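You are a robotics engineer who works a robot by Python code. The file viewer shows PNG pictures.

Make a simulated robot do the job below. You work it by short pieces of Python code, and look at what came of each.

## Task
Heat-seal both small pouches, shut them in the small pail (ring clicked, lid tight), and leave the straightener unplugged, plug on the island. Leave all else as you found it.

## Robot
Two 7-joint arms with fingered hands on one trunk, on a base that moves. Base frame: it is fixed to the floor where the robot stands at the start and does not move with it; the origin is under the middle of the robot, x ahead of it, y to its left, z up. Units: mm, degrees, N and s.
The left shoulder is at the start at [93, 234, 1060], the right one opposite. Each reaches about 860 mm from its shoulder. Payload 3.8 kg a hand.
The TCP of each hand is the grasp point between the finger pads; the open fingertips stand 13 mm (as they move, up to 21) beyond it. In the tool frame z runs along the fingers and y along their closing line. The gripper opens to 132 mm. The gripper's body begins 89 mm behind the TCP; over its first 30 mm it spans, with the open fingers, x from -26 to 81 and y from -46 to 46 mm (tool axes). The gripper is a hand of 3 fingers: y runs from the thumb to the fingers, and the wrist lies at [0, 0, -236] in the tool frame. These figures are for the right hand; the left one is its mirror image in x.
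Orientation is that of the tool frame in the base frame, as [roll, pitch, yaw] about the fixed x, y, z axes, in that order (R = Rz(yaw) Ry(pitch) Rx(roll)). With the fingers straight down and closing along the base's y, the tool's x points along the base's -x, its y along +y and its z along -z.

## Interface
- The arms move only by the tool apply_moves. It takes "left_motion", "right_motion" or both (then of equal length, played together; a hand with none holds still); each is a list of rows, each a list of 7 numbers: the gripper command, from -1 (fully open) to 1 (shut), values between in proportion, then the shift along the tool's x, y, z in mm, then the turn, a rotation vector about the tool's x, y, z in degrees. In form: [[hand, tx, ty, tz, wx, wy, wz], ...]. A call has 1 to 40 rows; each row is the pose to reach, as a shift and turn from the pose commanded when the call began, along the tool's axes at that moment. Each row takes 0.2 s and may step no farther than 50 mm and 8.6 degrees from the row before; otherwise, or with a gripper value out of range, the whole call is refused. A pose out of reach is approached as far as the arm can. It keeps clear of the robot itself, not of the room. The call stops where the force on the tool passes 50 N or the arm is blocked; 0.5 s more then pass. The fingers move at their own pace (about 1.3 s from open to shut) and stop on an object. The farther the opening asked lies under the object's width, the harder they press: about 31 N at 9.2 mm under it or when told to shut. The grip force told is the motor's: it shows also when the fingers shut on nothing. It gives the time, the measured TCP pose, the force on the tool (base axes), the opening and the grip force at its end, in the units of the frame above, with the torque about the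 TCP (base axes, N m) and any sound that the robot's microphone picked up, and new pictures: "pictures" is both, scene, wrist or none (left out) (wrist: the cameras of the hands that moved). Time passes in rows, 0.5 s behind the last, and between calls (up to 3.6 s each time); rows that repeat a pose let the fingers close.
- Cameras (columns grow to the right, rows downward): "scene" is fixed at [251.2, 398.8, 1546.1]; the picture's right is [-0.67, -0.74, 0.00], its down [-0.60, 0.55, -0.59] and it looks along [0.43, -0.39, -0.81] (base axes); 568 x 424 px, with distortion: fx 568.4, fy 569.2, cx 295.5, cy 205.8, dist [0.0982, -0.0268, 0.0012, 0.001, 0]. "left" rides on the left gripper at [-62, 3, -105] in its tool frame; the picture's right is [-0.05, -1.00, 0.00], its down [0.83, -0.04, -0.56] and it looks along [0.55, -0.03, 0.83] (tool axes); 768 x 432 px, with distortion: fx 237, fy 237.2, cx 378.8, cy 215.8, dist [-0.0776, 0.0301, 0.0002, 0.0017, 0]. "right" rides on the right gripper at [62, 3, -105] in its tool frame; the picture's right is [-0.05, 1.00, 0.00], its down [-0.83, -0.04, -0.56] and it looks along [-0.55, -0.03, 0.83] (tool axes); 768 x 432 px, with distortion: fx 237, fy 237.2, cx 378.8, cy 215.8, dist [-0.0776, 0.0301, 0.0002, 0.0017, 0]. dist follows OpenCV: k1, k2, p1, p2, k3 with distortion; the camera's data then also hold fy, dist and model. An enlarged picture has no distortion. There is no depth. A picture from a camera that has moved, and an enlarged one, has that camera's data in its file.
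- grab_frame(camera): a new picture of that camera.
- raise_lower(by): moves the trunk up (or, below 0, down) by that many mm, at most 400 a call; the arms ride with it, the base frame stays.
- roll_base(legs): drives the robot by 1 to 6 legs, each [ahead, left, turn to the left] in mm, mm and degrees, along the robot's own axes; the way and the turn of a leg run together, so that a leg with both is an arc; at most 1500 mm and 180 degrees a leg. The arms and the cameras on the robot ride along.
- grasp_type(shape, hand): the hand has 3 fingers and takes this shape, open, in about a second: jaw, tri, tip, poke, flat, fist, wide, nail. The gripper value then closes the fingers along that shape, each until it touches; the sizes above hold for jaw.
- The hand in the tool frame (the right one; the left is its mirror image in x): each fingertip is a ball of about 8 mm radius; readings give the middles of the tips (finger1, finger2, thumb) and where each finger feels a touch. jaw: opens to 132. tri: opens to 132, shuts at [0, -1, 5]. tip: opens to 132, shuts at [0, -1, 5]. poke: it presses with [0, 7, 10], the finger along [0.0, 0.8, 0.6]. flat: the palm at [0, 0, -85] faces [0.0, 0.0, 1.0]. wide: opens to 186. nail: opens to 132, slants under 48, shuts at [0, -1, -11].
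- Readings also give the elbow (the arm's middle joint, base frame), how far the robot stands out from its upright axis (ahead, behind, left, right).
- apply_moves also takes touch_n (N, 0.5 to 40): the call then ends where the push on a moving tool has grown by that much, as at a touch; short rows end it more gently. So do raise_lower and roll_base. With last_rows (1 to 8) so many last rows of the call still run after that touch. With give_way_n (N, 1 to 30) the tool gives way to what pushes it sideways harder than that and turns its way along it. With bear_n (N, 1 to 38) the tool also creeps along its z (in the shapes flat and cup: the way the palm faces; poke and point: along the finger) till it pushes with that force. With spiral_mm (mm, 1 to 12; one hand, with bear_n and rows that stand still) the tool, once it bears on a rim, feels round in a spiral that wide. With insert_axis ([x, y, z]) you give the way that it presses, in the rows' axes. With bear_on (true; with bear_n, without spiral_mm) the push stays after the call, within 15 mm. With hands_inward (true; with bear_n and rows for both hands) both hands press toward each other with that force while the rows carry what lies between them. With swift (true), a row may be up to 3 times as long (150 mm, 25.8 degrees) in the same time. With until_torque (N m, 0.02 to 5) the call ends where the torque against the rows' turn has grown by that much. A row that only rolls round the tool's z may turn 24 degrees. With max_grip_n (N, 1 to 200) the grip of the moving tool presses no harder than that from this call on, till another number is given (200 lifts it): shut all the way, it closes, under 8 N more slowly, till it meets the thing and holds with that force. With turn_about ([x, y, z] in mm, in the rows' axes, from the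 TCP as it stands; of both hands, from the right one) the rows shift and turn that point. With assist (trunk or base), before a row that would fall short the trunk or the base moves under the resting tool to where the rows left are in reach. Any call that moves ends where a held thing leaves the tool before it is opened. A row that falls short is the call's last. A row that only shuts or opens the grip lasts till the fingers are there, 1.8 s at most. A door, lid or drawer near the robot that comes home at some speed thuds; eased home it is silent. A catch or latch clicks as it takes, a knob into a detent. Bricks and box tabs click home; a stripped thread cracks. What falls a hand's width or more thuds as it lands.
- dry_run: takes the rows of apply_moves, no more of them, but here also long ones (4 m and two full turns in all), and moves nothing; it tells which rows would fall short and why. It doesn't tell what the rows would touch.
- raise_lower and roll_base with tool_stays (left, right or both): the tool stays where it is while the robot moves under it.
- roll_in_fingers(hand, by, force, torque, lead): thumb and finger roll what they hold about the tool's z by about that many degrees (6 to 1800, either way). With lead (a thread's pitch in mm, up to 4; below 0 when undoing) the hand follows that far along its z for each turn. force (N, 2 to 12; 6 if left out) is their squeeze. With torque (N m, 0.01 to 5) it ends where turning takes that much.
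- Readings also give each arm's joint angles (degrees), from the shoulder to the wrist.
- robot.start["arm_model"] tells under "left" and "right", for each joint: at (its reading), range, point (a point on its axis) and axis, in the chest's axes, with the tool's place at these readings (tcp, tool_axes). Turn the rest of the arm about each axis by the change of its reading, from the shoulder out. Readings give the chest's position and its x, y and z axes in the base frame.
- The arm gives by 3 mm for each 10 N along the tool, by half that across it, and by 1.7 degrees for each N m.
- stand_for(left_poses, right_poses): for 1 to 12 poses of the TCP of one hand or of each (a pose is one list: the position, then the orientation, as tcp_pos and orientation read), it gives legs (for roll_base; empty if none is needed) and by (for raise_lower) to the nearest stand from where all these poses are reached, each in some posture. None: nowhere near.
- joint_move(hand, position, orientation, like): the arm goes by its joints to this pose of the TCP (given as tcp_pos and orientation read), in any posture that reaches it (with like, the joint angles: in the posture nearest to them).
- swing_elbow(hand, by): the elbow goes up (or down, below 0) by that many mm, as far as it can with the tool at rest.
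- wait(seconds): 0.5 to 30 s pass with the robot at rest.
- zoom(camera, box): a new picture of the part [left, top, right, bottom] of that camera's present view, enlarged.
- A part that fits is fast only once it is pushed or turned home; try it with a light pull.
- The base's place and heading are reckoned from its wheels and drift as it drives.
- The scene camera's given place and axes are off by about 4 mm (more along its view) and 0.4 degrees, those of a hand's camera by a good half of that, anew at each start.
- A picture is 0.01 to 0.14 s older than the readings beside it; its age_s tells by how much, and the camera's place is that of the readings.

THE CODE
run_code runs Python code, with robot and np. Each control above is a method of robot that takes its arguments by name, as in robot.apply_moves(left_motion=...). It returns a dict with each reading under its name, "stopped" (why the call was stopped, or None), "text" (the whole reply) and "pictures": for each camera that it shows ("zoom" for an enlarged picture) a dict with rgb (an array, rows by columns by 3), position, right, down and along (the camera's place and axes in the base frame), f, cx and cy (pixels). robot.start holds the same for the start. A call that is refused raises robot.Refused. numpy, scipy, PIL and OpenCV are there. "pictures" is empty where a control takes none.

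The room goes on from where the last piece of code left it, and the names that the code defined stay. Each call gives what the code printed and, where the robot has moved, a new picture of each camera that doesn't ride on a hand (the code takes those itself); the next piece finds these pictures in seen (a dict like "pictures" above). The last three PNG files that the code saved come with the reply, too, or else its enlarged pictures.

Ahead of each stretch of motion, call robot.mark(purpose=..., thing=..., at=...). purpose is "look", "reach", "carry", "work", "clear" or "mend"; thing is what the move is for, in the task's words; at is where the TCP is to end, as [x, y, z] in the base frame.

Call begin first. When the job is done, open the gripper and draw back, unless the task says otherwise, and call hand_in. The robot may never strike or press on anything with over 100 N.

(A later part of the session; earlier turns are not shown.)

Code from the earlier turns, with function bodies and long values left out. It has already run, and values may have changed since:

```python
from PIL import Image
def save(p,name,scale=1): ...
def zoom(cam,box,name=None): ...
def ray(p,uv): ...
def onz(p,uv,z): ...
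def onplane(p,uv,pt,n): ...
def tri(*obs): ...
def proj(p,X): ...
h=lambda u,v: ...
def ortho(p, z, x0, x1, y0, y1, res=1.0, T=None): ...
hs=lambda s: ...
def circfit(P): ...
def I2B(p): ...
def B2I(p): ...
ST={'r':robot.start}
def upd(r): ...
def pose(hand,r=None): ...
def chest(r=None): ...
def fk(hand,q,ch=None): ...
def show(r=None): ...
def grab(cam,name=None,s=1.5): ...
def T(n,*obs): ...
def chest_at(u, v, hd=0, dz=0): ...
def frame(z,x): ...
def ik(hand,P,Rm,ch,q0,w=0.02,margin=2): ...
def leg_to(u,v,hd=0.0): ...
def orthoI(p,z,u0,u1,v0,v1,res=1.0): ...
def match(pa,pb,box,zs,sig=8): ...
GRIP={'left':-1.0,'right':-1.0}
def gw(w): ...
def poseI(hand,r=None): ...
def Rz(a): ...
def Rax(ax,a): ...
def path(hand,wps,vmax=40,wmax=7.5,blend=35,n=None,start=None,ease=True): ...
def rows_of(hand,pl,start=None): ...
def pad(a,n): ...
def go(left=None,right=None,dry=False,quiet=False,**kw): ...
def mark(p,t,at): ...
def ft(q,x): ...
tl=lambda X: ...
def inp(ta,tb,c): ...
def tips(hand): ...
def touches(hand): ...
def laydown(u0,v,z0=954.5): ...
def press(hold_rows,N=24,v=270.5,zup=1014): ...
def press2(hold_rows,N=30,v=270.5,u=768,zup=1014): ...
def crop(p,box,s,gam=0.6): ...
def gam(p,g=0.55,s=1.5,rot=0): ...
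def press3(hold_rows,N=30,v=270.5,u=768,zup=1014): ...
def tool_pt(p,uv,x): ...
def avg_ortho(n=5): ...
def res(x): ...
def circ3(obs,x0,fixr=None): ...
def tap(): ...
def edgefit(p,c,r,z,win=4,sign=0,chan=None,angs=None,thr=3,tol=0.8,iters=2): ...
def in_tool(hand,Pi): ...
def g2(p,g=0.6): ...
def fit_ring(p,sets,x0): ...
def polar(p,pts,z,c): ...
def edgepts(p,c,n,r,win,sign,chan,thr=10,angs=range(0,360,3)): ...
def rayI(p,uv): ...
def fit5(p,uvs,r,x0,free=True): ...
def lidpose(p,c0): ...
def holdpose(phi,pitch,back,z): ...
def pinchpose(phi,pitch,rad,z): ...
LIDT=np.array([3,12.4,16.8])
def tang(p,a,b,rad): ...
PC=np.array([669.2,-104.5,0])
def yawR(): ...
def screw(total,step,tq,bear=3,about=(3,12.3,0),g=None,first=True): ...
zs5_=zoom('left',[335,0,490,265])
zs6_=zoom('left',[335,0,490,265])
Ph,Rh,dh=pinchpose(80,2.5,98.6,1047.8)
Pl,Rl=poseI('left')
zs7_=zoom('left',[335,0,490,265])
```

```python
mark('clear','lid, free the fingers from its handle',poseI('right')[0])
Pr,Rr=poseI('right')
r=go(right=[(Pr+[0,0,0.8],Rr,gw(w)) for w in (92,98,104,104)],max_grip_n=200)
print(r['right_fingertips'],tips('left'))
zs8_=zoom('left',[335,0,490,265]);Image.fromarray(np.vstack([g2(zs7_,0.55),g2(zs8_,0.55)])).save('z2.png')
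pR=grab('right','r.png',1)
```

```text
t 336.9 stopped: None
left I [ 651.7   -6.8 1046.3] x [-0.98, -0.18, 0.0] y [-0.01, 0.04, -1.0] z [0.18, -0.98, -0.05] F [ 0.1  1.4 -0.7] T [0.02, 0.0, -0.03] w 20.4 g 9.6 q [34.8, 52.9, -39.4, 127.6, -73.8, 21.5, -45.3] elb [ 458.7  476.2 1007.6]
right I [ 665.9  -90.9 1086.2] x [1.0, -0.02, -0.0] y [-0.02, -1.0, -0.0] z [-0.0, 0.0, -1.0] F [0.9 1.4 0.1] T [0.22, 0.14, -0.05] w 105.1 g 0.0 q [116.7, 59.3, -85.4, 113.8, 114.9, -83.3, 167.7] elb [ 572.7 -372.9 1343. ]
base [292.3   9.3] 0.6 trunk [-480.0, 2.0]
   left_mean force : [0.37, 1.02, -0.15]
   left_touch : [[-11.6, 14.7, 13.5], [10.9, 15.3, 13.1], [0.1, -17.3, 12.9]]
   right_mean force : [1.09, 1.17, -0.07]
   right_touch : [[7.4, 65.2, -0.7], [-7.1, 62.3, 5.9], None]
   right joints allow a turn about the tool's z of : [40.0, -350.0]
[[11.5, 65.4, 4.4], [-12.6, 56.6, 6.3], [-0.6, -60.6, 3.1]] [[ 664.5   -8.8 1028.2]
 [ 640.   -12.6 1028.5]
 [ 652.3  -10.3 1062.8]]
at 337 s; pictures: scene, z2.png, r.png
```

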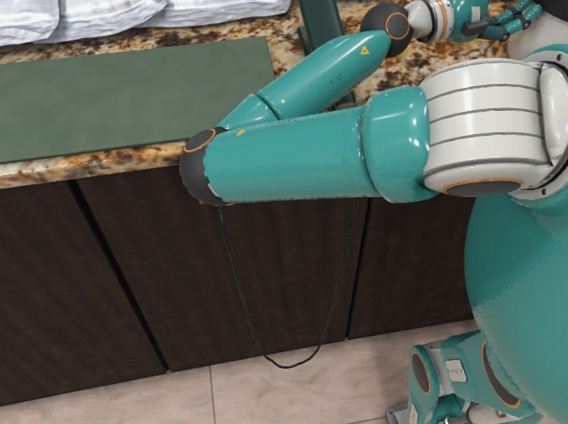

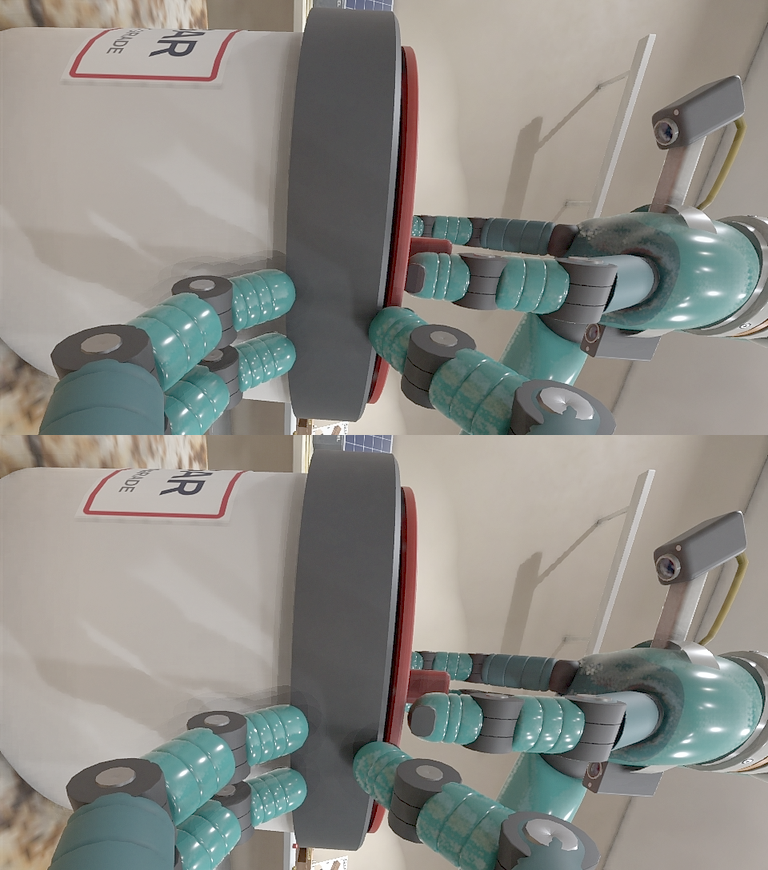

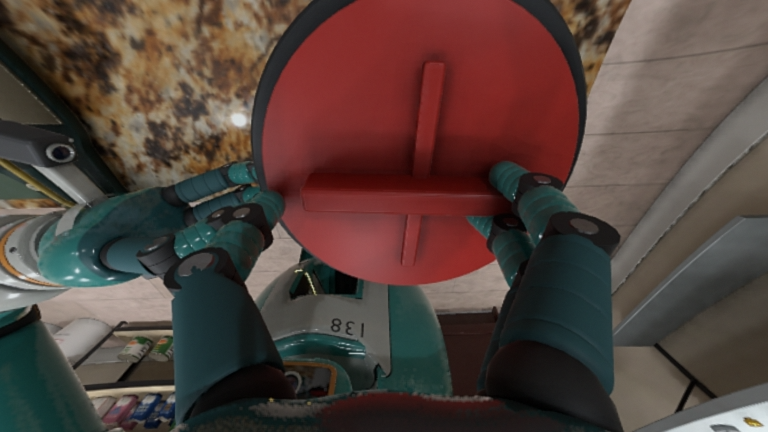

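```python
mark('mend','lid, free the fingers from its handle',[670,-116,1088])
Pl,Rl=poseI('left');Pr,Rr=poseI('right')
Ph,Rh,dh=pinchpose(80,2.5,99.8,1047.8)
rl=[(Ph,Rh,gw(30)),(Ph,Rh,gw(38)),(Ph,Rh,gw(38)),(Ph,Rh,gw(38)),(Ph,Rh,gw(38)),(Ph,Rh,gw(38))]
rr=[(Pr,Rr,gw(w)) for w in (104,104,99,94,89,85)]
r=go(left=rl,right=rr,max_grip_n=12)
zl7_=zoom('right',[215,0,600,320]);P,Rm=poseI('right')
x,e,n=lidpose(zl7_,P+Rm@LIDT);print('lid',x[:3].round(1),np.degrees(x[3:]).round(1),e,n,in_tool('right',x[:3]))
print(tips('left'),touches('left'))
zs8_=zoom('left',[335,0,490,265]);Image.fromarray(np.vstack([g2(zs7_,0.55),g2(zs8_,0.55)])).save('z2.png')
```

```text
t 339.1 stopped: None
left I [ 653.1   -7.8 1049.5] x [-0.98, -0.18, 0.0] y [-0.01, 0.04, -1.0] z [0.18, -0.98, -0.05] F [-0.3  0.5 -0.1] T [-0.01, 0.0, 0.03] w 38.3 g 0.1 q [35.0, 53.0, -39.4, 127.8, -73.8, 21.4, -44.9] elb [ 460.8  478.3 1012.1]
right I [ 665.8  -92.9 1086.4] x [1.0, -0.01, -0.0] y [-0.01, -1.0, 0.0] z [-0.0, -0.0, -1.0] F [-1.5 -2.3  1. ] T [-0.09, 0.12, -0.01] w 91.9 g 12.1 q [116.8, 59.3, -85.5, 113.7, 114.9, -83.6, 167.5] elb [ 573.3 -373.5 1346.2]
base [292.3   9.3] 0.6 trunk [-480.0, 2.0]
   left_mean force : [0.21, -0.01, -0.05]
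   right_mean force : [-1.18, -1.7, 0.13]
   right_touch : [[6.5, 58.8, 1.0], [-7.4, 56.8, 5.3], [0.9, -45.3, 4.8]]
   left joints allow a turn about the tool's z of : [130.0, -350.0]
   right joints allow a turn about the tool's z of : [40.0, -350.0]
lid [ 666.7 -108.2 1070.6] [-0.2 -0.5] 0.07532700614289922 85 [ 1.1 15.2 15.8]
[[ 666.   -10.  1021.6]
 [ 641.4  -14.5 1022.1]
 [ 654.7  -12.5 1077.4]] []
at 339 s; pictures: scene, z2.png
```

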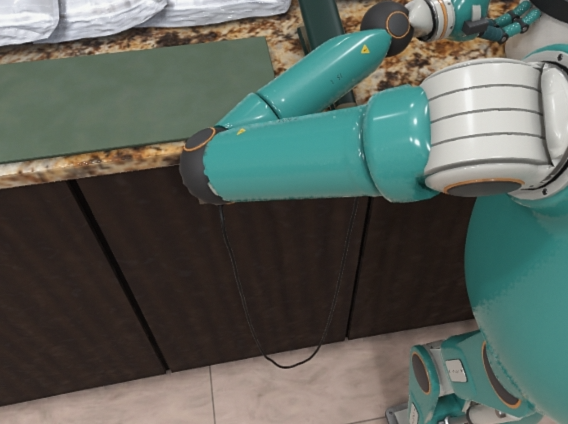

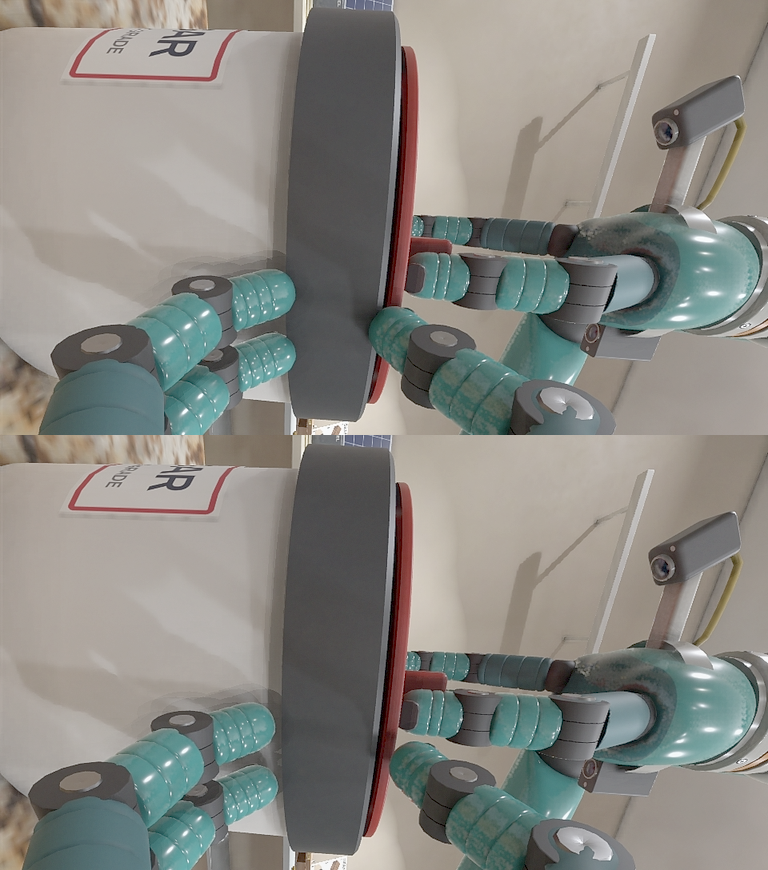

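```python
PC=np.array([667.7,-108.,0]);Ph,Rh,dh=pinchpose(80,2,100.3,1047.8)
r=go(left=[(Ph,Rh,gw(33)),(Ph,Rh,gw(15))],max_grip_n=200,quiet=True);print(r['left_width'],r['left_finger_force'],touches('left'),B2I(r['left_contact_force']))
angs=[4]+list(np.arange(12,172,8.4))+[176]
print(np.diff(angs).max())
rows=[[GRIP['right'],0,0,-2.4*a/176,0,0,-a] for a in angs]
r=upd(robot.apply_moves(right_motion=rows,turn_about=[2.1,15.2,0],until_torque=0.6));show();print(yawR())
zs8_=zoom('left',[335,0,490,265]);Image.fromarray(g2(zs8_,0.55)).save('z2.png')
pR=grab('right','r.png',1)
```

```text
24.3 27.9 [[662.1, -15.8, 1031.9], [640.0, -19.4, 1031.4], [650.7, -18.6, 1064.0]] [-0.6  6.3 -0.8]
8.400000000000006
t 341.6 stopped: stopped in row 4 (right hand): the held thing left the tool; the commanded pose is now the measured one
left I [ 650.3   -5.2 1045.8] x [-0.98, -0.18, 0.0] y [-0.01, 0.04, -1.0] z [0.18, -0.98, -0.04] F [-0.8  2.2  0.1] T [0.01, 0.01, -0.03] w 23.8 g 30.3 q [33.8, 52.7, -38.6, 127.7, -72.7, 22.1, -46.6] elb [ 453.7  479.3 1006.6]
right I [ 661.8  -94.7 1085. ] x [0.98, 0.22, 0.0] y [0.22, -0.98, 0.01] z [0.0, -0.01, -1.0] F [ 2.3 -0.3 -1.3] T [0.06, -0.04, 0.03] w 82.2 g 0.1 q [115.2, 59.8, -83.2, 115.0, 113.7, -85.0, 155.5] elb [ 572.9 -379.  1336.4]
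base [292.4   9.3] 0.6 trunk [-480.0, 2.0]
   left_touch : [[-11.7, 15.0, 10.4], [11.6, 14.7, 13.3], [-0.2, -17.2, 12.1]]
   right_touch : [[8.0, 56.1, 3.6], [-6.9, 53.2, -2.3], None]
   right joints allow a turn about the tool's z of : [20.0, -330.0]
   stopped in row 4 (right hand) : the held thing left the tool; the commanded pose is now the measured one
-167.45
at 342 s; pictures: scene, z2.png, r.png
```

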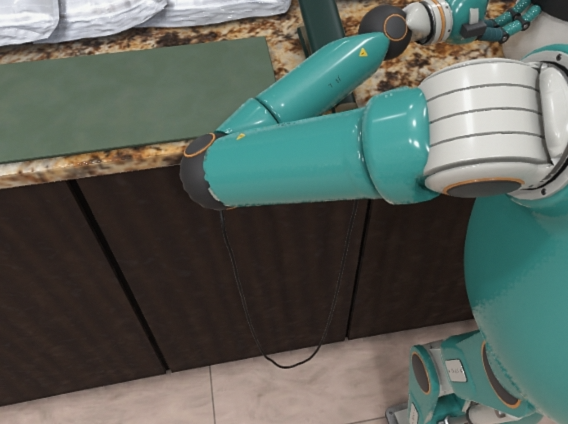

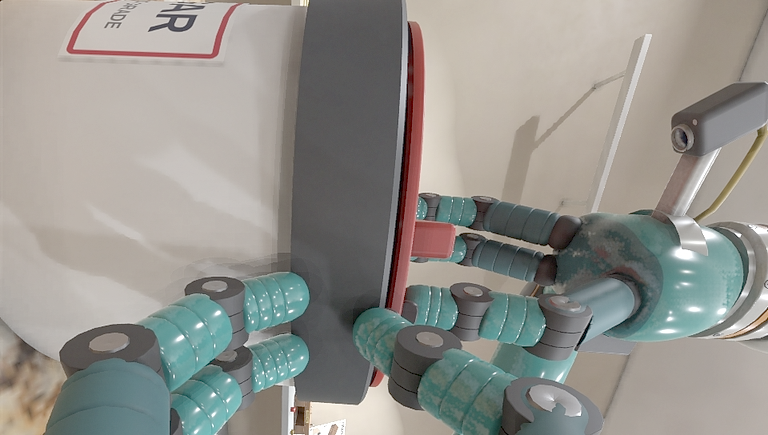

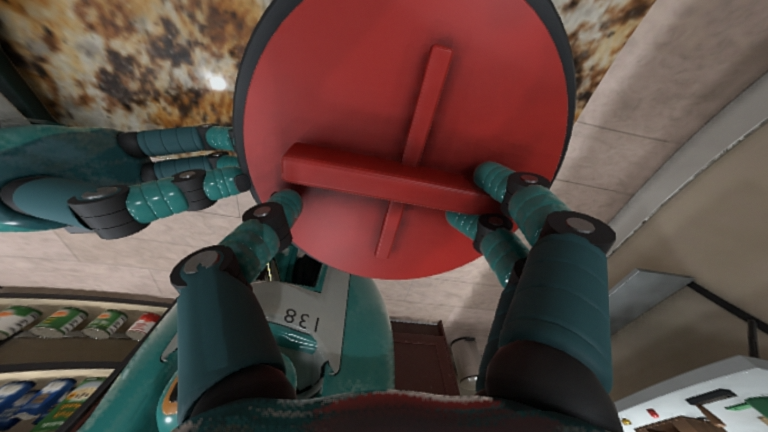

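```python
zl8=zoom('right',[215,0,600,320]);P,Rm=poseI('right')
x,e,n=lidpose(zl8,P+Rm@np.array([10,12,16]));print('lid',x[:3].round(1),np.degrees(x[3:]).round(1),e,n,in_tool('right',x[:3]))
print(ST['r']['right_fingertips'],tips('right'))
Image.fromarray(g2(zl8)).resize((1536,870),Image.BICUBIC).save('z1.png')
zt_=x[2]-0.5
print('bar',[in_tool('right',B2I(onz(pR,uv,zt_+19.6))).round(1) for uv in [(284,156),(284,181),(470,195),(450,211)]])
print('rib',[in_tool('right',B2I(onz(pR,uv,zt_+5))).round(1) for uv in [(433,47),(451,50),(376,255),(389,257)]])
```

```text
lid [ 673.2 -106.9 1071.4] [-0.3 -0.5] 0.052933960011380066 80 [ 8.5 14.3 13.7]
[[12.2, 56.8, 5.3], [-11.5, 44.9, 4.4], [0.6, -50.7, 4.1]] [[ 686.  -147.6 1080.1]
 [ 660.3 -141.1 1080.9]
 [ 651.4  -45.1 1080.5]]
bar [array([ 28.5, -40.6,  -5.8]), array([ 16.6, -43.8,  -5.8]), array([ 4.2, 44.6, -5.2]), array([-4.5, 35.7, -5.2])]
rib [array([65.8, 25.1,  9.3]), array([64.5, 32.5,  9.3]), array([-45.9,  -4.3,   9.1]), array([-48.2,   4.2,   9.1])]
at 342 s; pictures: z1.png
```

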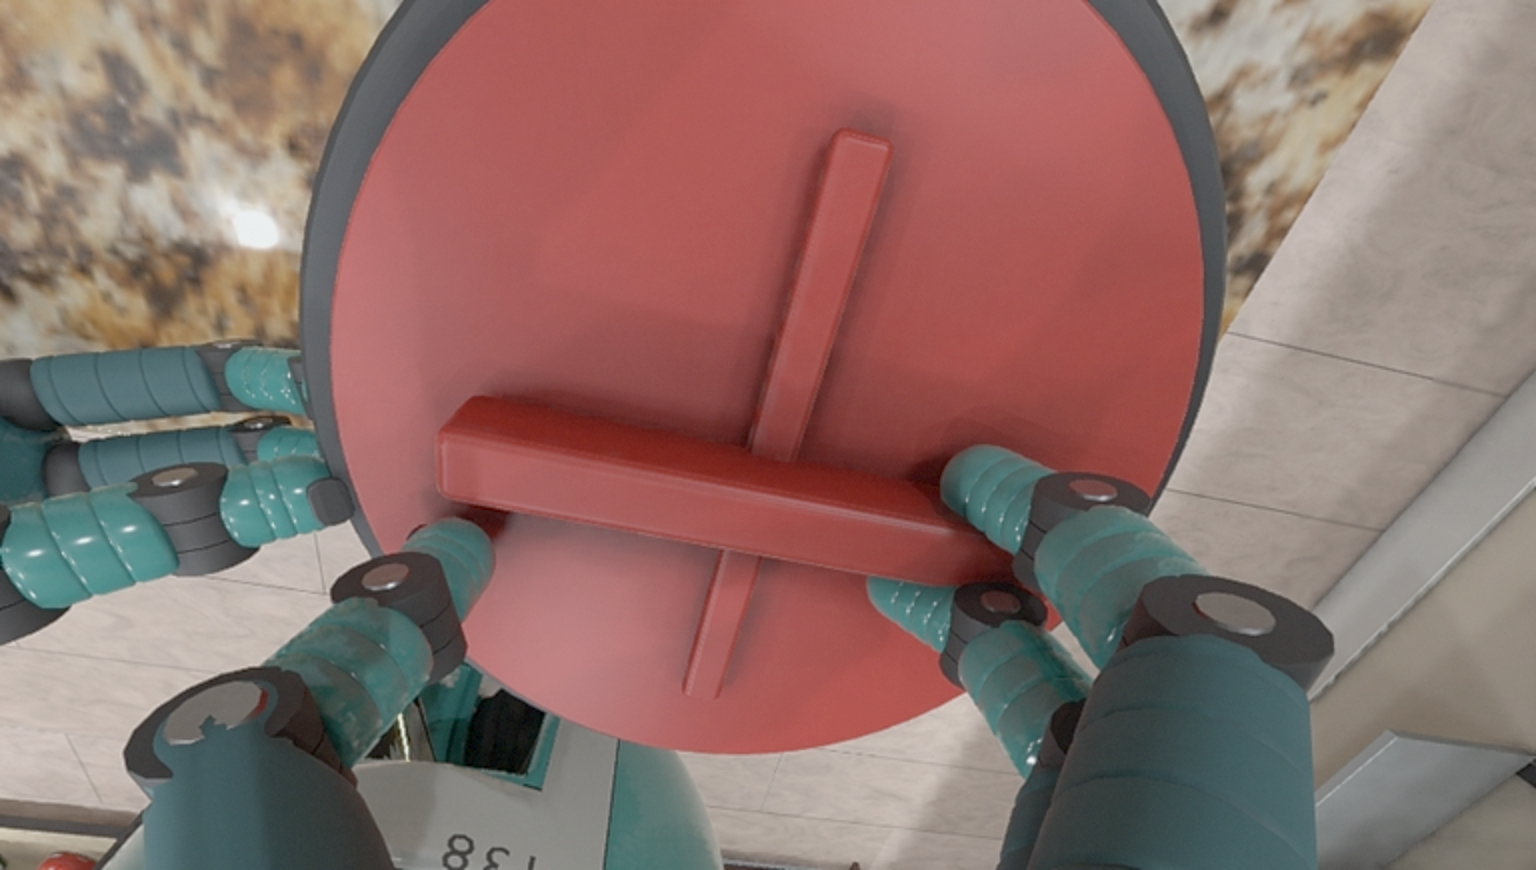

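```python
mark('mend','lid, free the fingers from its handle',poseI('right')[0])
Pl,Rl=poseI('left');Pr,Rr=poseI('right')
rl=[(Pl-d*dh+[0,0,min(d*0.2,3)],Rl,gw(w)) for d,w in [(0,32),(3,40),(10,42),(20,42),(30,42),(36,42),(38,42)]]
rr=[(Pr+Rr[:,1]*((84-w)/2),Rr,gw(w)) for w in (84,80,72,64,56,51,50)]
r=go(left=rl,right=rr)
print(r['right_fingertips'],tips('right'))
zl8=zoom('right',[215,0,600,320]);P,Rm=poseI('right')
x,e,n=lidpose(zl8,P+Rm@np.array([9,-3,14]));print('lid',x[:3].round(1),np.degrees(x[3:]).round(1),e,n,in_tool('right',x[:3]))
Image.fromarray(g2(zl8)).save('z1.png')
zs9=zoom('left',[320,0,500,265]);Image.fromarray(g2(zs9,0.55)).save('z2.png')
```

```text
t 344.1 stopped: None
left I [ 643.5   32.1 1048.8] x [-0.98, -0.18, 0.01] y [-0.01, 0.04, -1.0] z [0.18, -0.98, -0.04] F [-0.1 -0.4 -0.6] T [0.02, 0.01, -0.03] w 40.6 g 0.1 q [26.2, 55.0, -29.7, 128.9, -64.2, 28.0, -54.2] elb [ 420.6  494.1 1004.5]
right I [ 665.9 -112.4 1087. ] x [0.98, 0.22, 0.0] y [0.22, -0.98, 0.02] z [0.01, -0.01, -1.0] F [ 0.4 -2.1  2.4] T [-0.13, -0.09, -0.03] w 52.2 g 11.6 q [114.5, 62.3, -83.2, 115.4, 113.4, -85.8, 153.5] elb [ 565.5 -389.3 1335.6]
base [292.3   9.3] 0.6 trunk [-480.0, 2.0]
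   right_touch : [[7.0, 38.2, 5.6], [-6.8, 36.2, -6.4], None]
   left joints allow a turn about the tool's z of : [130.0, -350.0]
   right joints allow a turn about the tool's z of : [20.0, -330.0]
[[11.6, 39.7, 5.7], [-12.0, 24.2, 4.6], [0.4, -35.0, 2.8]] [[ 685.8 -148.7 1081.9]
 [ 659.4 -138.6 1082.8]
 [ 658.7  -78.1 1083.7]]
lid [ 673.6 -107.3 1070.9] [-0.1 -0.6] 0.044375068264052686 80 [ 8.6 -3.6 16. ]
at 344 s; pictures: scene, z1.png, z2.png
```

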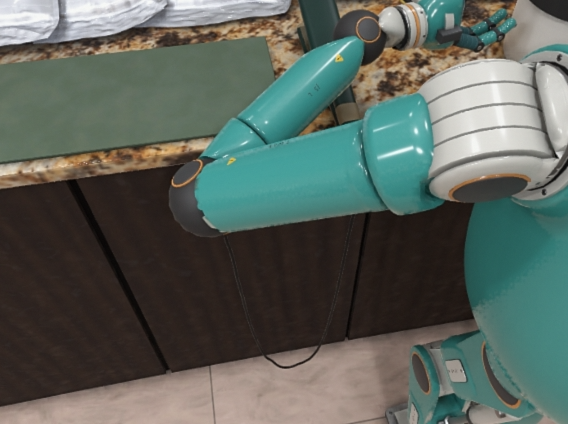

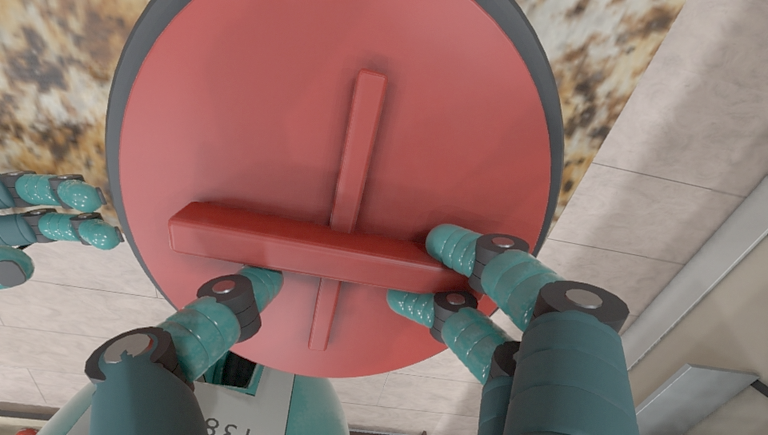

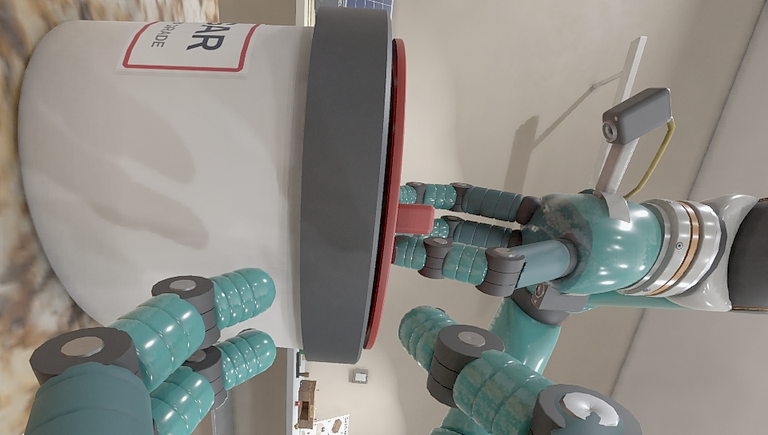

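```python
import inspect
show()
pr=grab('right','r_now.png',1.5)
pl=grab('left','l_now.png',1.5)
ps=grab('scene','s_now.png',2)
```

```text
t 344.1 stopped: None
left I [ 643.5   32.1 1048.8] x [-0.98, -0.18, 0.01] y [-0.01, 0.04, -1.0] z [0.18, -0.98, -0.04] F [-0.1 -0.4 -0.6] T [0.02, 0.01, -0.03] w 40.6 g 0.1 q [26.2, 55.0, -29.7, 128.9, -64.2, 28.0, -54.2] elb [ 420.6  494.1 1004.5]
right I [ 665.9 -112.4 1087. ] x [0.98, 0.22, 0.0] y [0.22, -0.98, 0.02] z [0.01, -0.01, -1.0] F [ 0.4 -2.1  2.4] T [-0.13, -0.09, -0.03] w 52.2 g 11.6 q [114.5, 62.3, -83.2, 115.4, 113.4, -85.8, 153.5] elb [ 565.5 -389.3 1335.6]
base [292.3   9.3] 0.6 trunk [-480.0, 2.0]
   right_touch : [[7.0, 38.2, 5.6], [-6.8, 36.2, -6.4], None]
   left joints allow a turn about the tool's z of : [130.0, -350.0]
   right joints allow a turn about the tool's z of : [20.0, -330.0]
at 344 s; pictures: r_now.png, l_now.png, s_now.png
```

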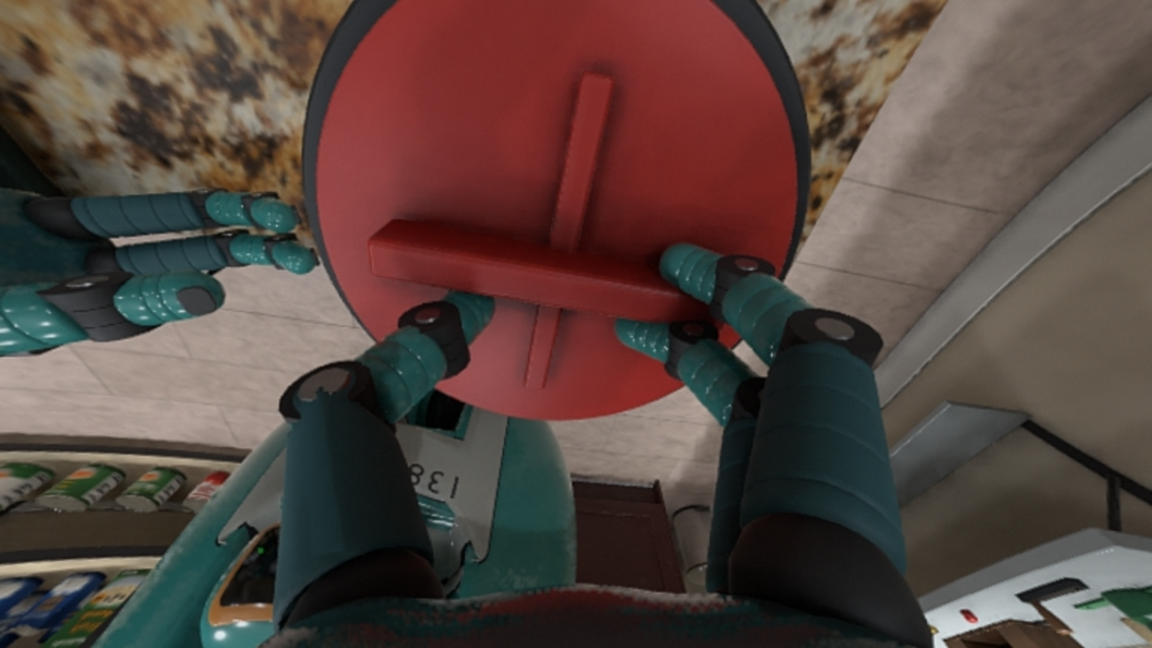

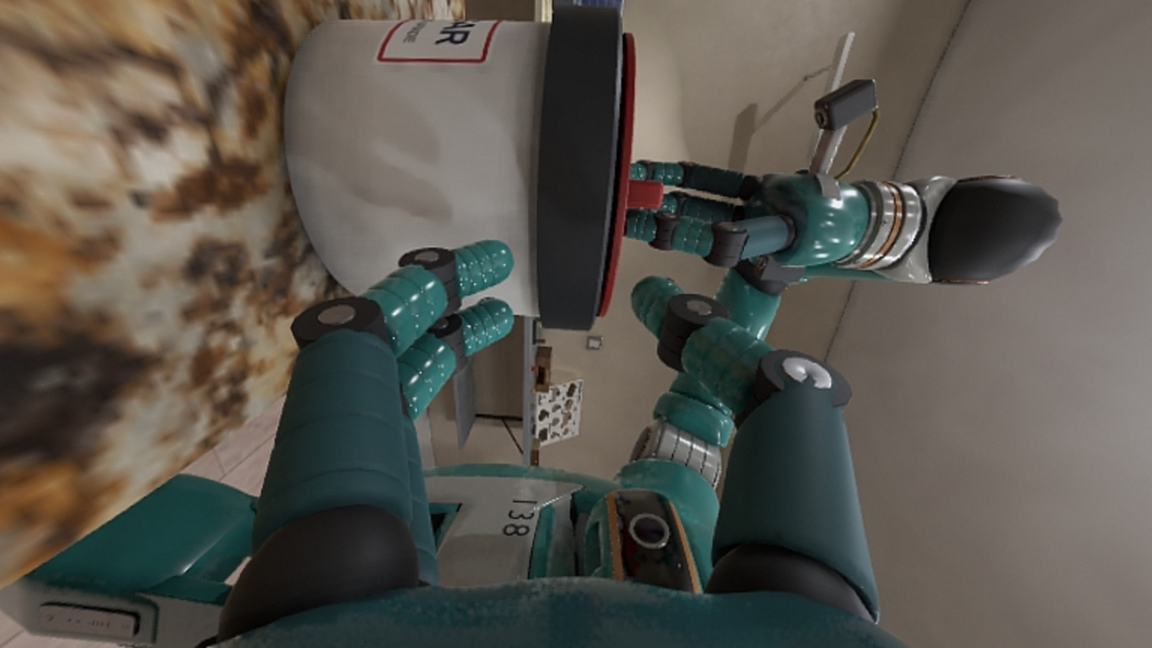

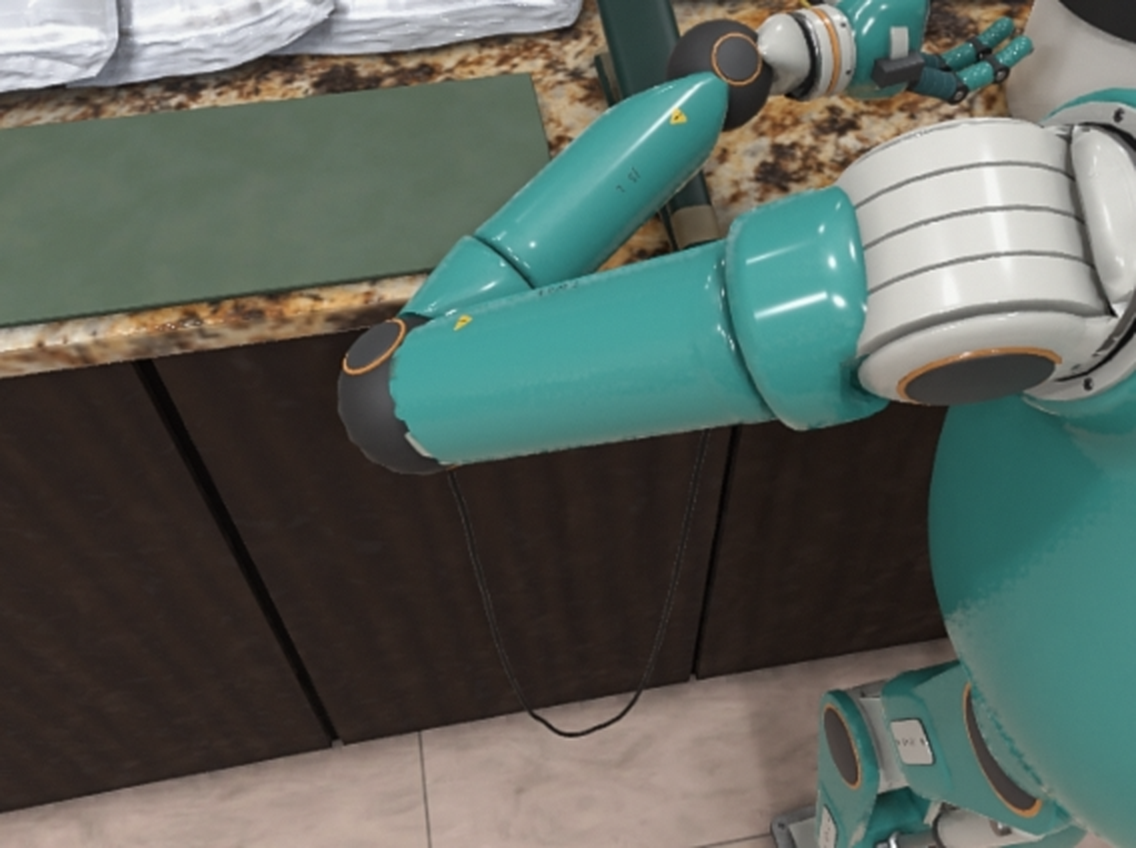

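```python
g=GRIP['right']
rows=[[g,0,0,0,-a,0,0] for a in (4,8,12,16,18)]
print(robot.dry_run(right_motion=rows)['text'])
mark('mend','lid of the small pail: free the fingers from its handle',[666,-112,1095])
r=upd(robot.apply_moves(right_motion=[[g,0,0,0.5*a/4.5,-a,0,0] for a in (1.5,3,4.5)],turn_about=[0,36,4],touch_n=6));show()
print(tips('right').round(1),touches('right'))
```

```text
every row is in reach
right fingertips at the last pose, as now bent (base frame): [[511.0, -480.0, 1092.0], [493.0, -458.0, 1090.0], [522.0, -408.0, 1072.0]]
t 345.4 stopped: stopped in row 3 (right hand): the force on the tool changed by as much as was asked; the commanded pose now lies on the row's line, as far along as the tool got
left I [ 643.8   32.4 1049.1] x [-0.98, -0.18, 0.01] y [-0.01, 0.04, -1.0] z [0.18, -0.98, -0.04] F [-0.5 -0.2  0.5] T [-0.0, -0.01, 0.03] w 40.6 g 0.2 q [26.2, 55.0, -29.7, 128.9, -64.3, 28.0, -54.1] elb [ 420.6  494.1 1004.5]
right I [ 664.8 -111.7 1085.9] x [0.98, 0.21, 0.0] y [0.21, -0.98, 0.05] z [0.01, -0.05, -1.0] F [ 1.4  1.5 -0.3] T [0.33, -0.05, -0.07] w 51.7 g 0.0 q [115.3, 61.0, -83.6, 115.3, 112.8, -87.0, 154.7] elb [ 568.7 -385.1 1339.4]
base [292.3   9.3] 0.6 trunk [-480.0, 2.0]
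   right_touch : [[6.6, 38.9, 6.2], [-6.7, 39.2, -3.6], [-1.7, -38.1, 13.9]]
   right joints allow a turn about the tool's z of : [20.0, -330.0]
   stopped in row 3 (right hand) : the force on the tool changed by as much as was asked; the commanded pose now lies on the row's line, as far along as the tool got
[[ 685.4 -149.1 1082. ]
 [ 659.7 -142.8 1082.1]
 [ 657.2  -78.9 1080.3]] [[679.6, -148.6, 1081.6], [666.6, -151.2, 1091.4], [655.2, -75.6, 1070.1]]
at 345 s; pictures: scene
```

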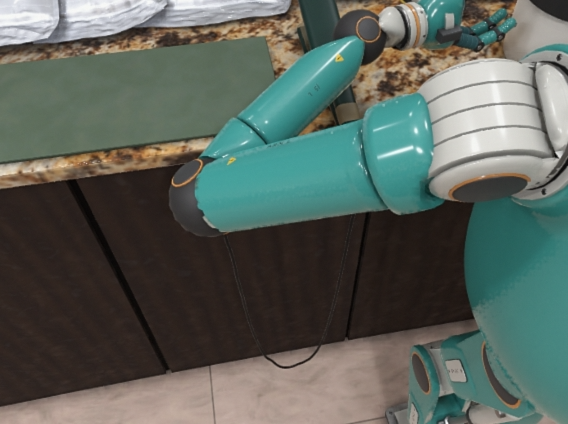

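```python
rows=[[g,0,0,0,-a,0,0] for a in (0,0,1.5,3.5,6,8.5,11,13.5,15)]
r=upd(robot.apply_moves(right_motion=rows,turn_about=[0,-36,6],bear_n=18));show()
print(tips('right').round(1),touches('right'))
pl=grab('left','l_now.png',1.5);pr=grab('right','r_now.png',1.5)
```

```text
t 347.7 stopped: None
left I [ 642.6   33.2 1048.7] x [-0.98, -0.18, 0.01] y [-0.01, 0.04, -1.0] z [0.18, -0.98, -0.04] F [ 0.1 -0.   0.7] T [0.03, 0.02, 0.02] w 40.6 g 0.1 q [26.2, 54.9, -29.7, 128.9, -64.3, 28.0, -54.2] elb [ 420.6  494.1 1004.5]
right I [ 664.2 -106.3 1088.5] x [0.97, 0.22, 0.01] y [0.21, -0.94, 0.28] z [0.07, -0.27, -0.96] F [-0.7  3.9 16.2] T [0.88, 0.28, 0.12] w 47.8 g 1.2 q [119.9, 51.7, -87.2, 113.2, 109.8, -95.0, 160.5] elb [ 585.6 -333.8 1356.2]
base [292.3   9.3] 0.6 trunk [-480.0, 2.0]
   right_touch : [[7.1, 38.4, 6.3], [-4.7, 29.6, 3.2], [-1.1, -25.6, 9.8]]
   right joints allow a turn about the tool's z of : [10.0, -330.0]
   heard : pop
[[ 685.1 -143.2 1094.3]
 [ 658.5 -134.2 1091.5]
 [ 659.   -85.  1082.1]] [[679.7, -142.3, 1093.3], [666.1, -135.9, 1093.7], [658.3, -85.2, 1071.9]]
at 348 s; pictures: scene, l_now.png, r_now.png
```

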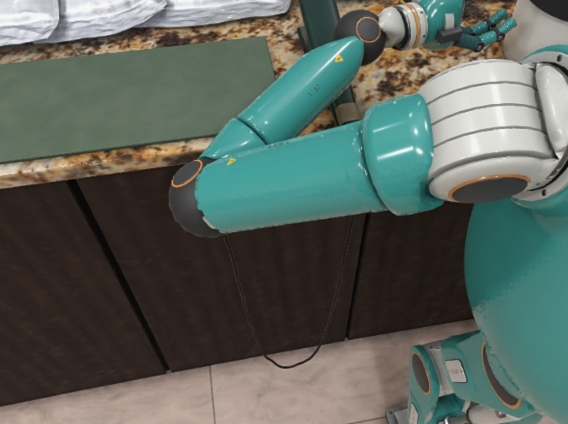

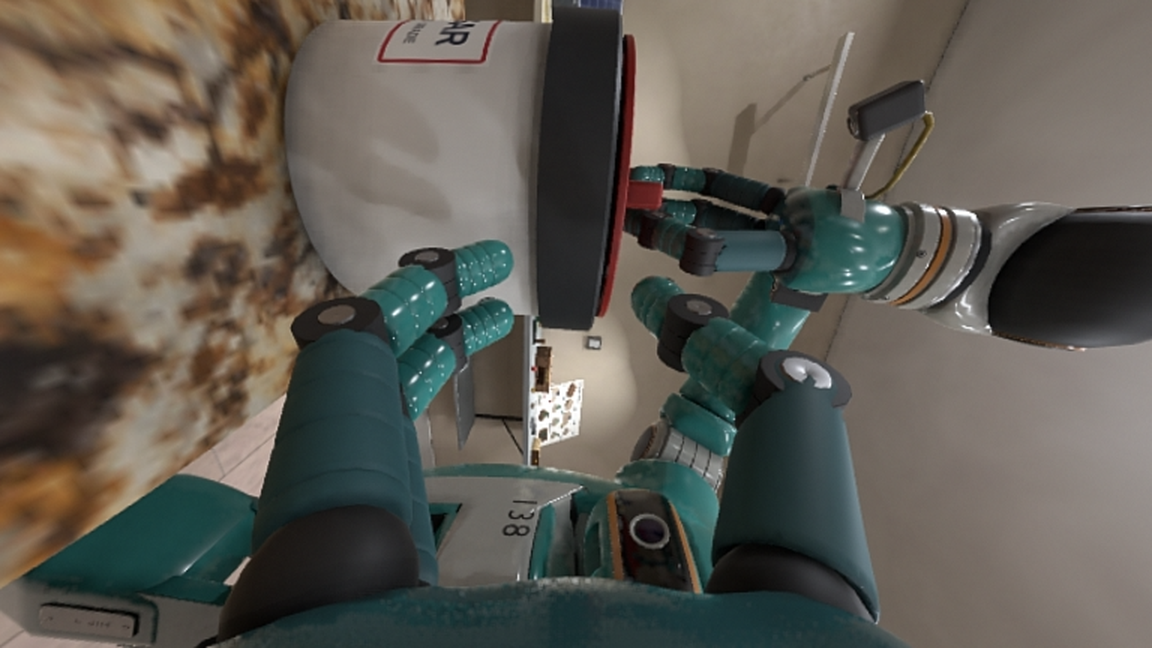

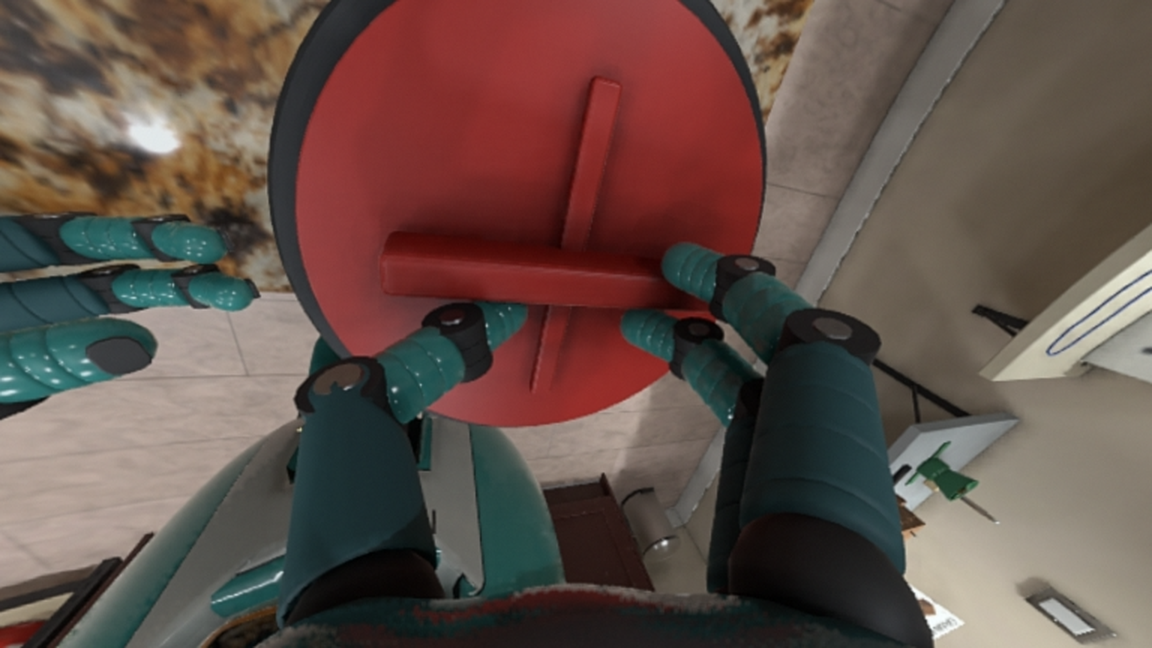

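```python
z1=zoom('left',[335,0,490,265],'zl1.png')
z2=zoom('right',[160,0,560,320],'zr1.png')
from PIL import Image
Image.fromarray(g2(z1,0.55)).save('zl1b.png')
print(r['text'])
```

```text
time_s: 347.7
left_tcp_pos: [567.7, -303.0, 1048.7]
left_orientation: [-92.3, -0.3, 159.1]
left_contact_force: [0.1, -0.1, 0.7]
left_torque: [0.03, 0.0, 0.02]
left_width: 40.6
left_finger_force: 0.1
left_shape: jaw
left_fingertips: [[-11.8, 27.9, 5.1], [11.9, 29.4, 4.7], [0.2, -30.0, 4.0]]
left_joint angles: [26.2, 54.9, -29.7, 128.9, -64.3, 28.0, -54.2]
left_elbow: [615.2, 206.3, 1004.5]
right_tcp_pos: [514.2, -433.6, 1088.5]
right_orientation: [163.7, -0.3, -18.1]
right_contact_force: [1.4, 3.7, 16.2]
right_torque: [0.9, -0.21, 0.12]
right_width: 47.8
right_finger_force: 1.2
right_shape: jaw
right_fingertips: [[12.1, 40.7, 5.9], [-11.8, 25.8, 4.4], [-0.3, -22.8, 0.0]]
right_touch: [[7.1, 38.4, 6.3], [-4.7, 29.6, 3.2], [-1.1, -25.6, 9.8]]
right_joint angles: [119.9, 51.7, -87.2, 113.2, 109.8, -95.0, 160.5]
right_elbow: [329.5, -588.0, 1356.2]
right joints allow a turn about the tool's z of: [10.0, -330.0]
trunk travel left (down, up): [-480.0, 2.0]
robot x, y, heading: [255.2, -142.8, -30.5]
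stands out: [450.0, 280.0, 563.0, 406.0]
chest position: [241.1, -135.3, 1182.2]
chest axes: [[0.8525, -0.5062, -0.1303], [0.5105, 0.8599, -0.0005], [0.1122, -0.0661, 0.9915]]
heard: pop
at 348 s; pictures: zl1.png, zr1.png, zl1b.png
```

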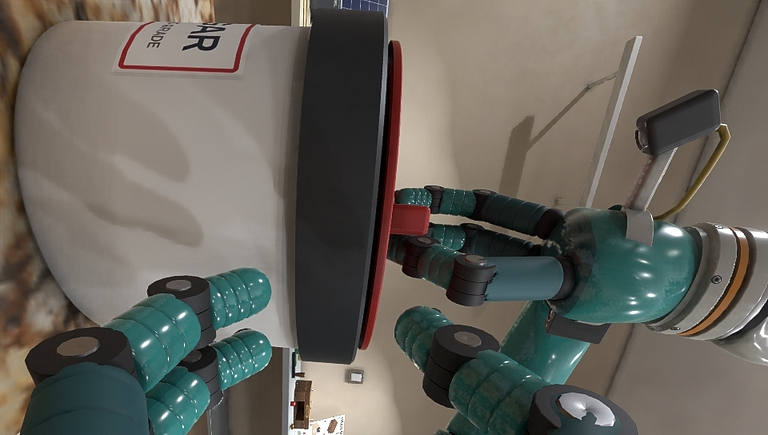

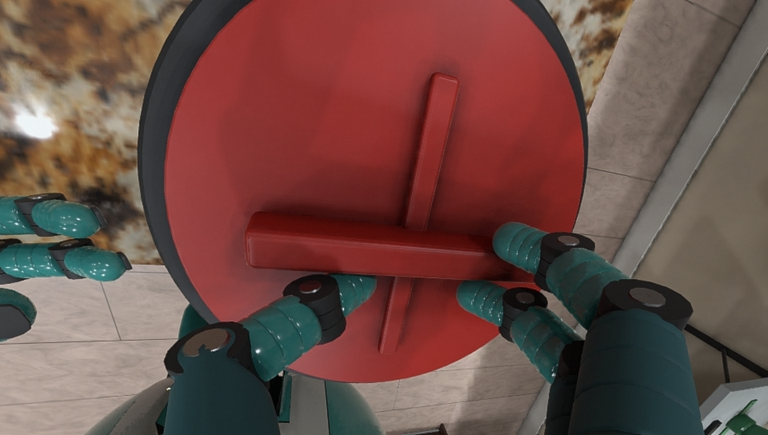

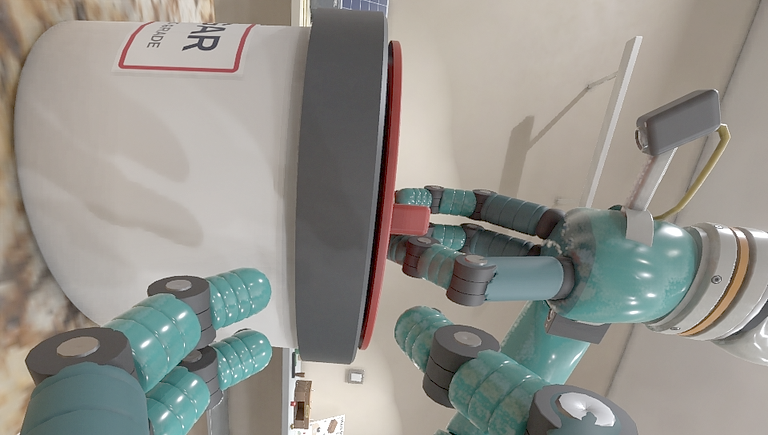

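```python
z2=zoom('right',[170,0,555,320],'zr1.png')
x,e,n=lidpose(z2,[674.5,-107,1071]);print(np.round(x,3),e,n)
z3=zoom('left',[340,0,440,110],'zl2.png');z4=zoom('left',[340,120,440,230],'zl3.png')
Image.fromarray(np.vstack([g2(z3,0.5),g2(z4,0.5)])).save('zl23.png')
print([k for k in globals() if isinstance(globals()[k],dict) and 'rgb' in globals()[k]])
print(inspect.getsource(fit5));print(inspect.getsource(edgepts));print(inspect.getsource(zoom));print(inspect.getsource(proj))
```

```text
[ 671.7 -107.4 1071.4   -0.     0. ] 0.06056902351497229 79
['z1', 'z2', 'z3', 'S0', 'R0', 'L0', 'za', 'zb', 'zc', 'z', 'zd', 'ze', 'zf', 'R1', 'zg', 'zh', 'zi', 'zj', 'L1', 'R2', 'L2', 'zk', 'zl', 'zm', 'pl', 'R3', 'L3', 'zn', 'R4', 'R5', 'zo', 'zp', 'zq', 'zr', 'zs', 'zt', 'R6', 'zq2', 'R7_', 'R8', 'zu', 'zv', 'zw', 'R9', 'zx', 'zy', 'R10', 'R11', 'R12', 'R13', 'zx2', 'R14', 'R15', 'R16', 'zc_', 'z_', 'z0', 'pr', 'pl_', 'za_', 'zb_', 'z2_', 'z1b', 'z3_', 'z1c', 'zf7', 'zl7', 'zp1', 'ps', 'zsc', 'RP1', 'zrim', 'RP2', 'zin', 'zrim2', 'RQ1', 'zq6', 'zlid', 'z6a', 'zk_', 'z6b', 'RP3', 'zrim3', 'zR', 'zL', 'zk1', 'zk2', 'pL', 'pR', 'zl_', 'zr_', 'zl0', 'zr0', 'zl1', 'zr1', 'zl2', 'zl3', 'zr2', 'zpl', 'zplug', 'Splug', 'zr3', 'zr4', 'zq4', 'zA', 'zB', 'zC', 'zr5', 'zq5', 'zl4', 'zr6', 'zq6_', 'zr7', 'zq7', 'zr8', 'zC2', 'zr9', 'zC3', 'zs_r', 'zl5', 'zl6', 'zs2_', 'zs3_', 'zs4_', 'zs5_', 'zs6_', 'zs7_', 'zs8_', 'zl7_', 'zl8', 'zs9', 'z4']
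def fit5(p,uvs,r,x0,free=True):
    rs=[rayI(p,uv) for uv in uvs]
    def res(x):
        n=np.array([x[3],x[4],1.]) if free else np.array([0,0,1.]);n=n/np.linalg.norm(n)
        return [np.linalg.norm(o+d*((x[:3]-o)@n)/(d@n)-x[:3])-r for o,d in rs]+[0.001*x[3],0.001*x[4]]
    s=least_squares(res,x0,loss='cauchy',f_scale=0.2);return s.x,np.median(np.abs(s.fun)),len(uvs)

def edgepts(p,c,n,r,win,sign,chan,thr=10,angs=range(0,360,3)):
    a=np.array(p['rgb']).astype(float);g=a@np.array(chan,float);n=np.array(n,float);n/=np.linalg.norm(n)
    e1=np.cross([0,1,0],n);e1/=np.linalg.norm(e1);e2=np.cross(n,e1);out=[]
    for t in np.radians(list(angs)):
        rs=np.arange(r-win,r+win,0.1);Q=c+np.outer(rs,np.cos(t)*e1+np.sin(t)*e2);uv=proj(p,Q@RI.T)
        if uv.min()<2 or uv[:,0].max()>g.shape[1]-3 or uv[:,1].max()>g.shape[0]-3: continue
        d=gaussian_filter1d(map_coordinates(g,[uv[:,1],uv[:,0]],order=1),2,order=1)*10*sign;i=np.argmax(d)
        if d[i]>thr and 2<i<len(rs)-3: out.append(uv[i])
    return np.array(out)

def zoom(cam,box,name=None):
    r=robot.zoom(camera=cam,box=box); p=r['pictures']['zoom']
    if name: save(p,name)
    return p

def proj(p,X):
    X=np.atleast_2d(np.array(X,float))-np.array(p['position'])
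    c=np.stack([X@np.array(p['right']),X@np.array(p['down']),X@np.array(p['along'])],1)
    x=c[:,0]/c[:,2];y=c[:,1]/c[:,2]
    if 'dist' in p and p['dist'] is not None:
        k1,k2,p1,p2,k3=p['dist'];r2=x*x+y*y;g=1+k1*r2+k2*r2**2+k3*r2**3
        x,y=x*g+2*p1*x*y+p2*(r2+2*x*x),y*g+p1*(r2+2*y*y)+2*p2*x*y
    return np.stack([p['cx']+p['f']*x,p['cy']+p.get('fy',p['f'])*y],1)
at 348 s; pictures: zl2.png, zl3.png, zl23.png
```

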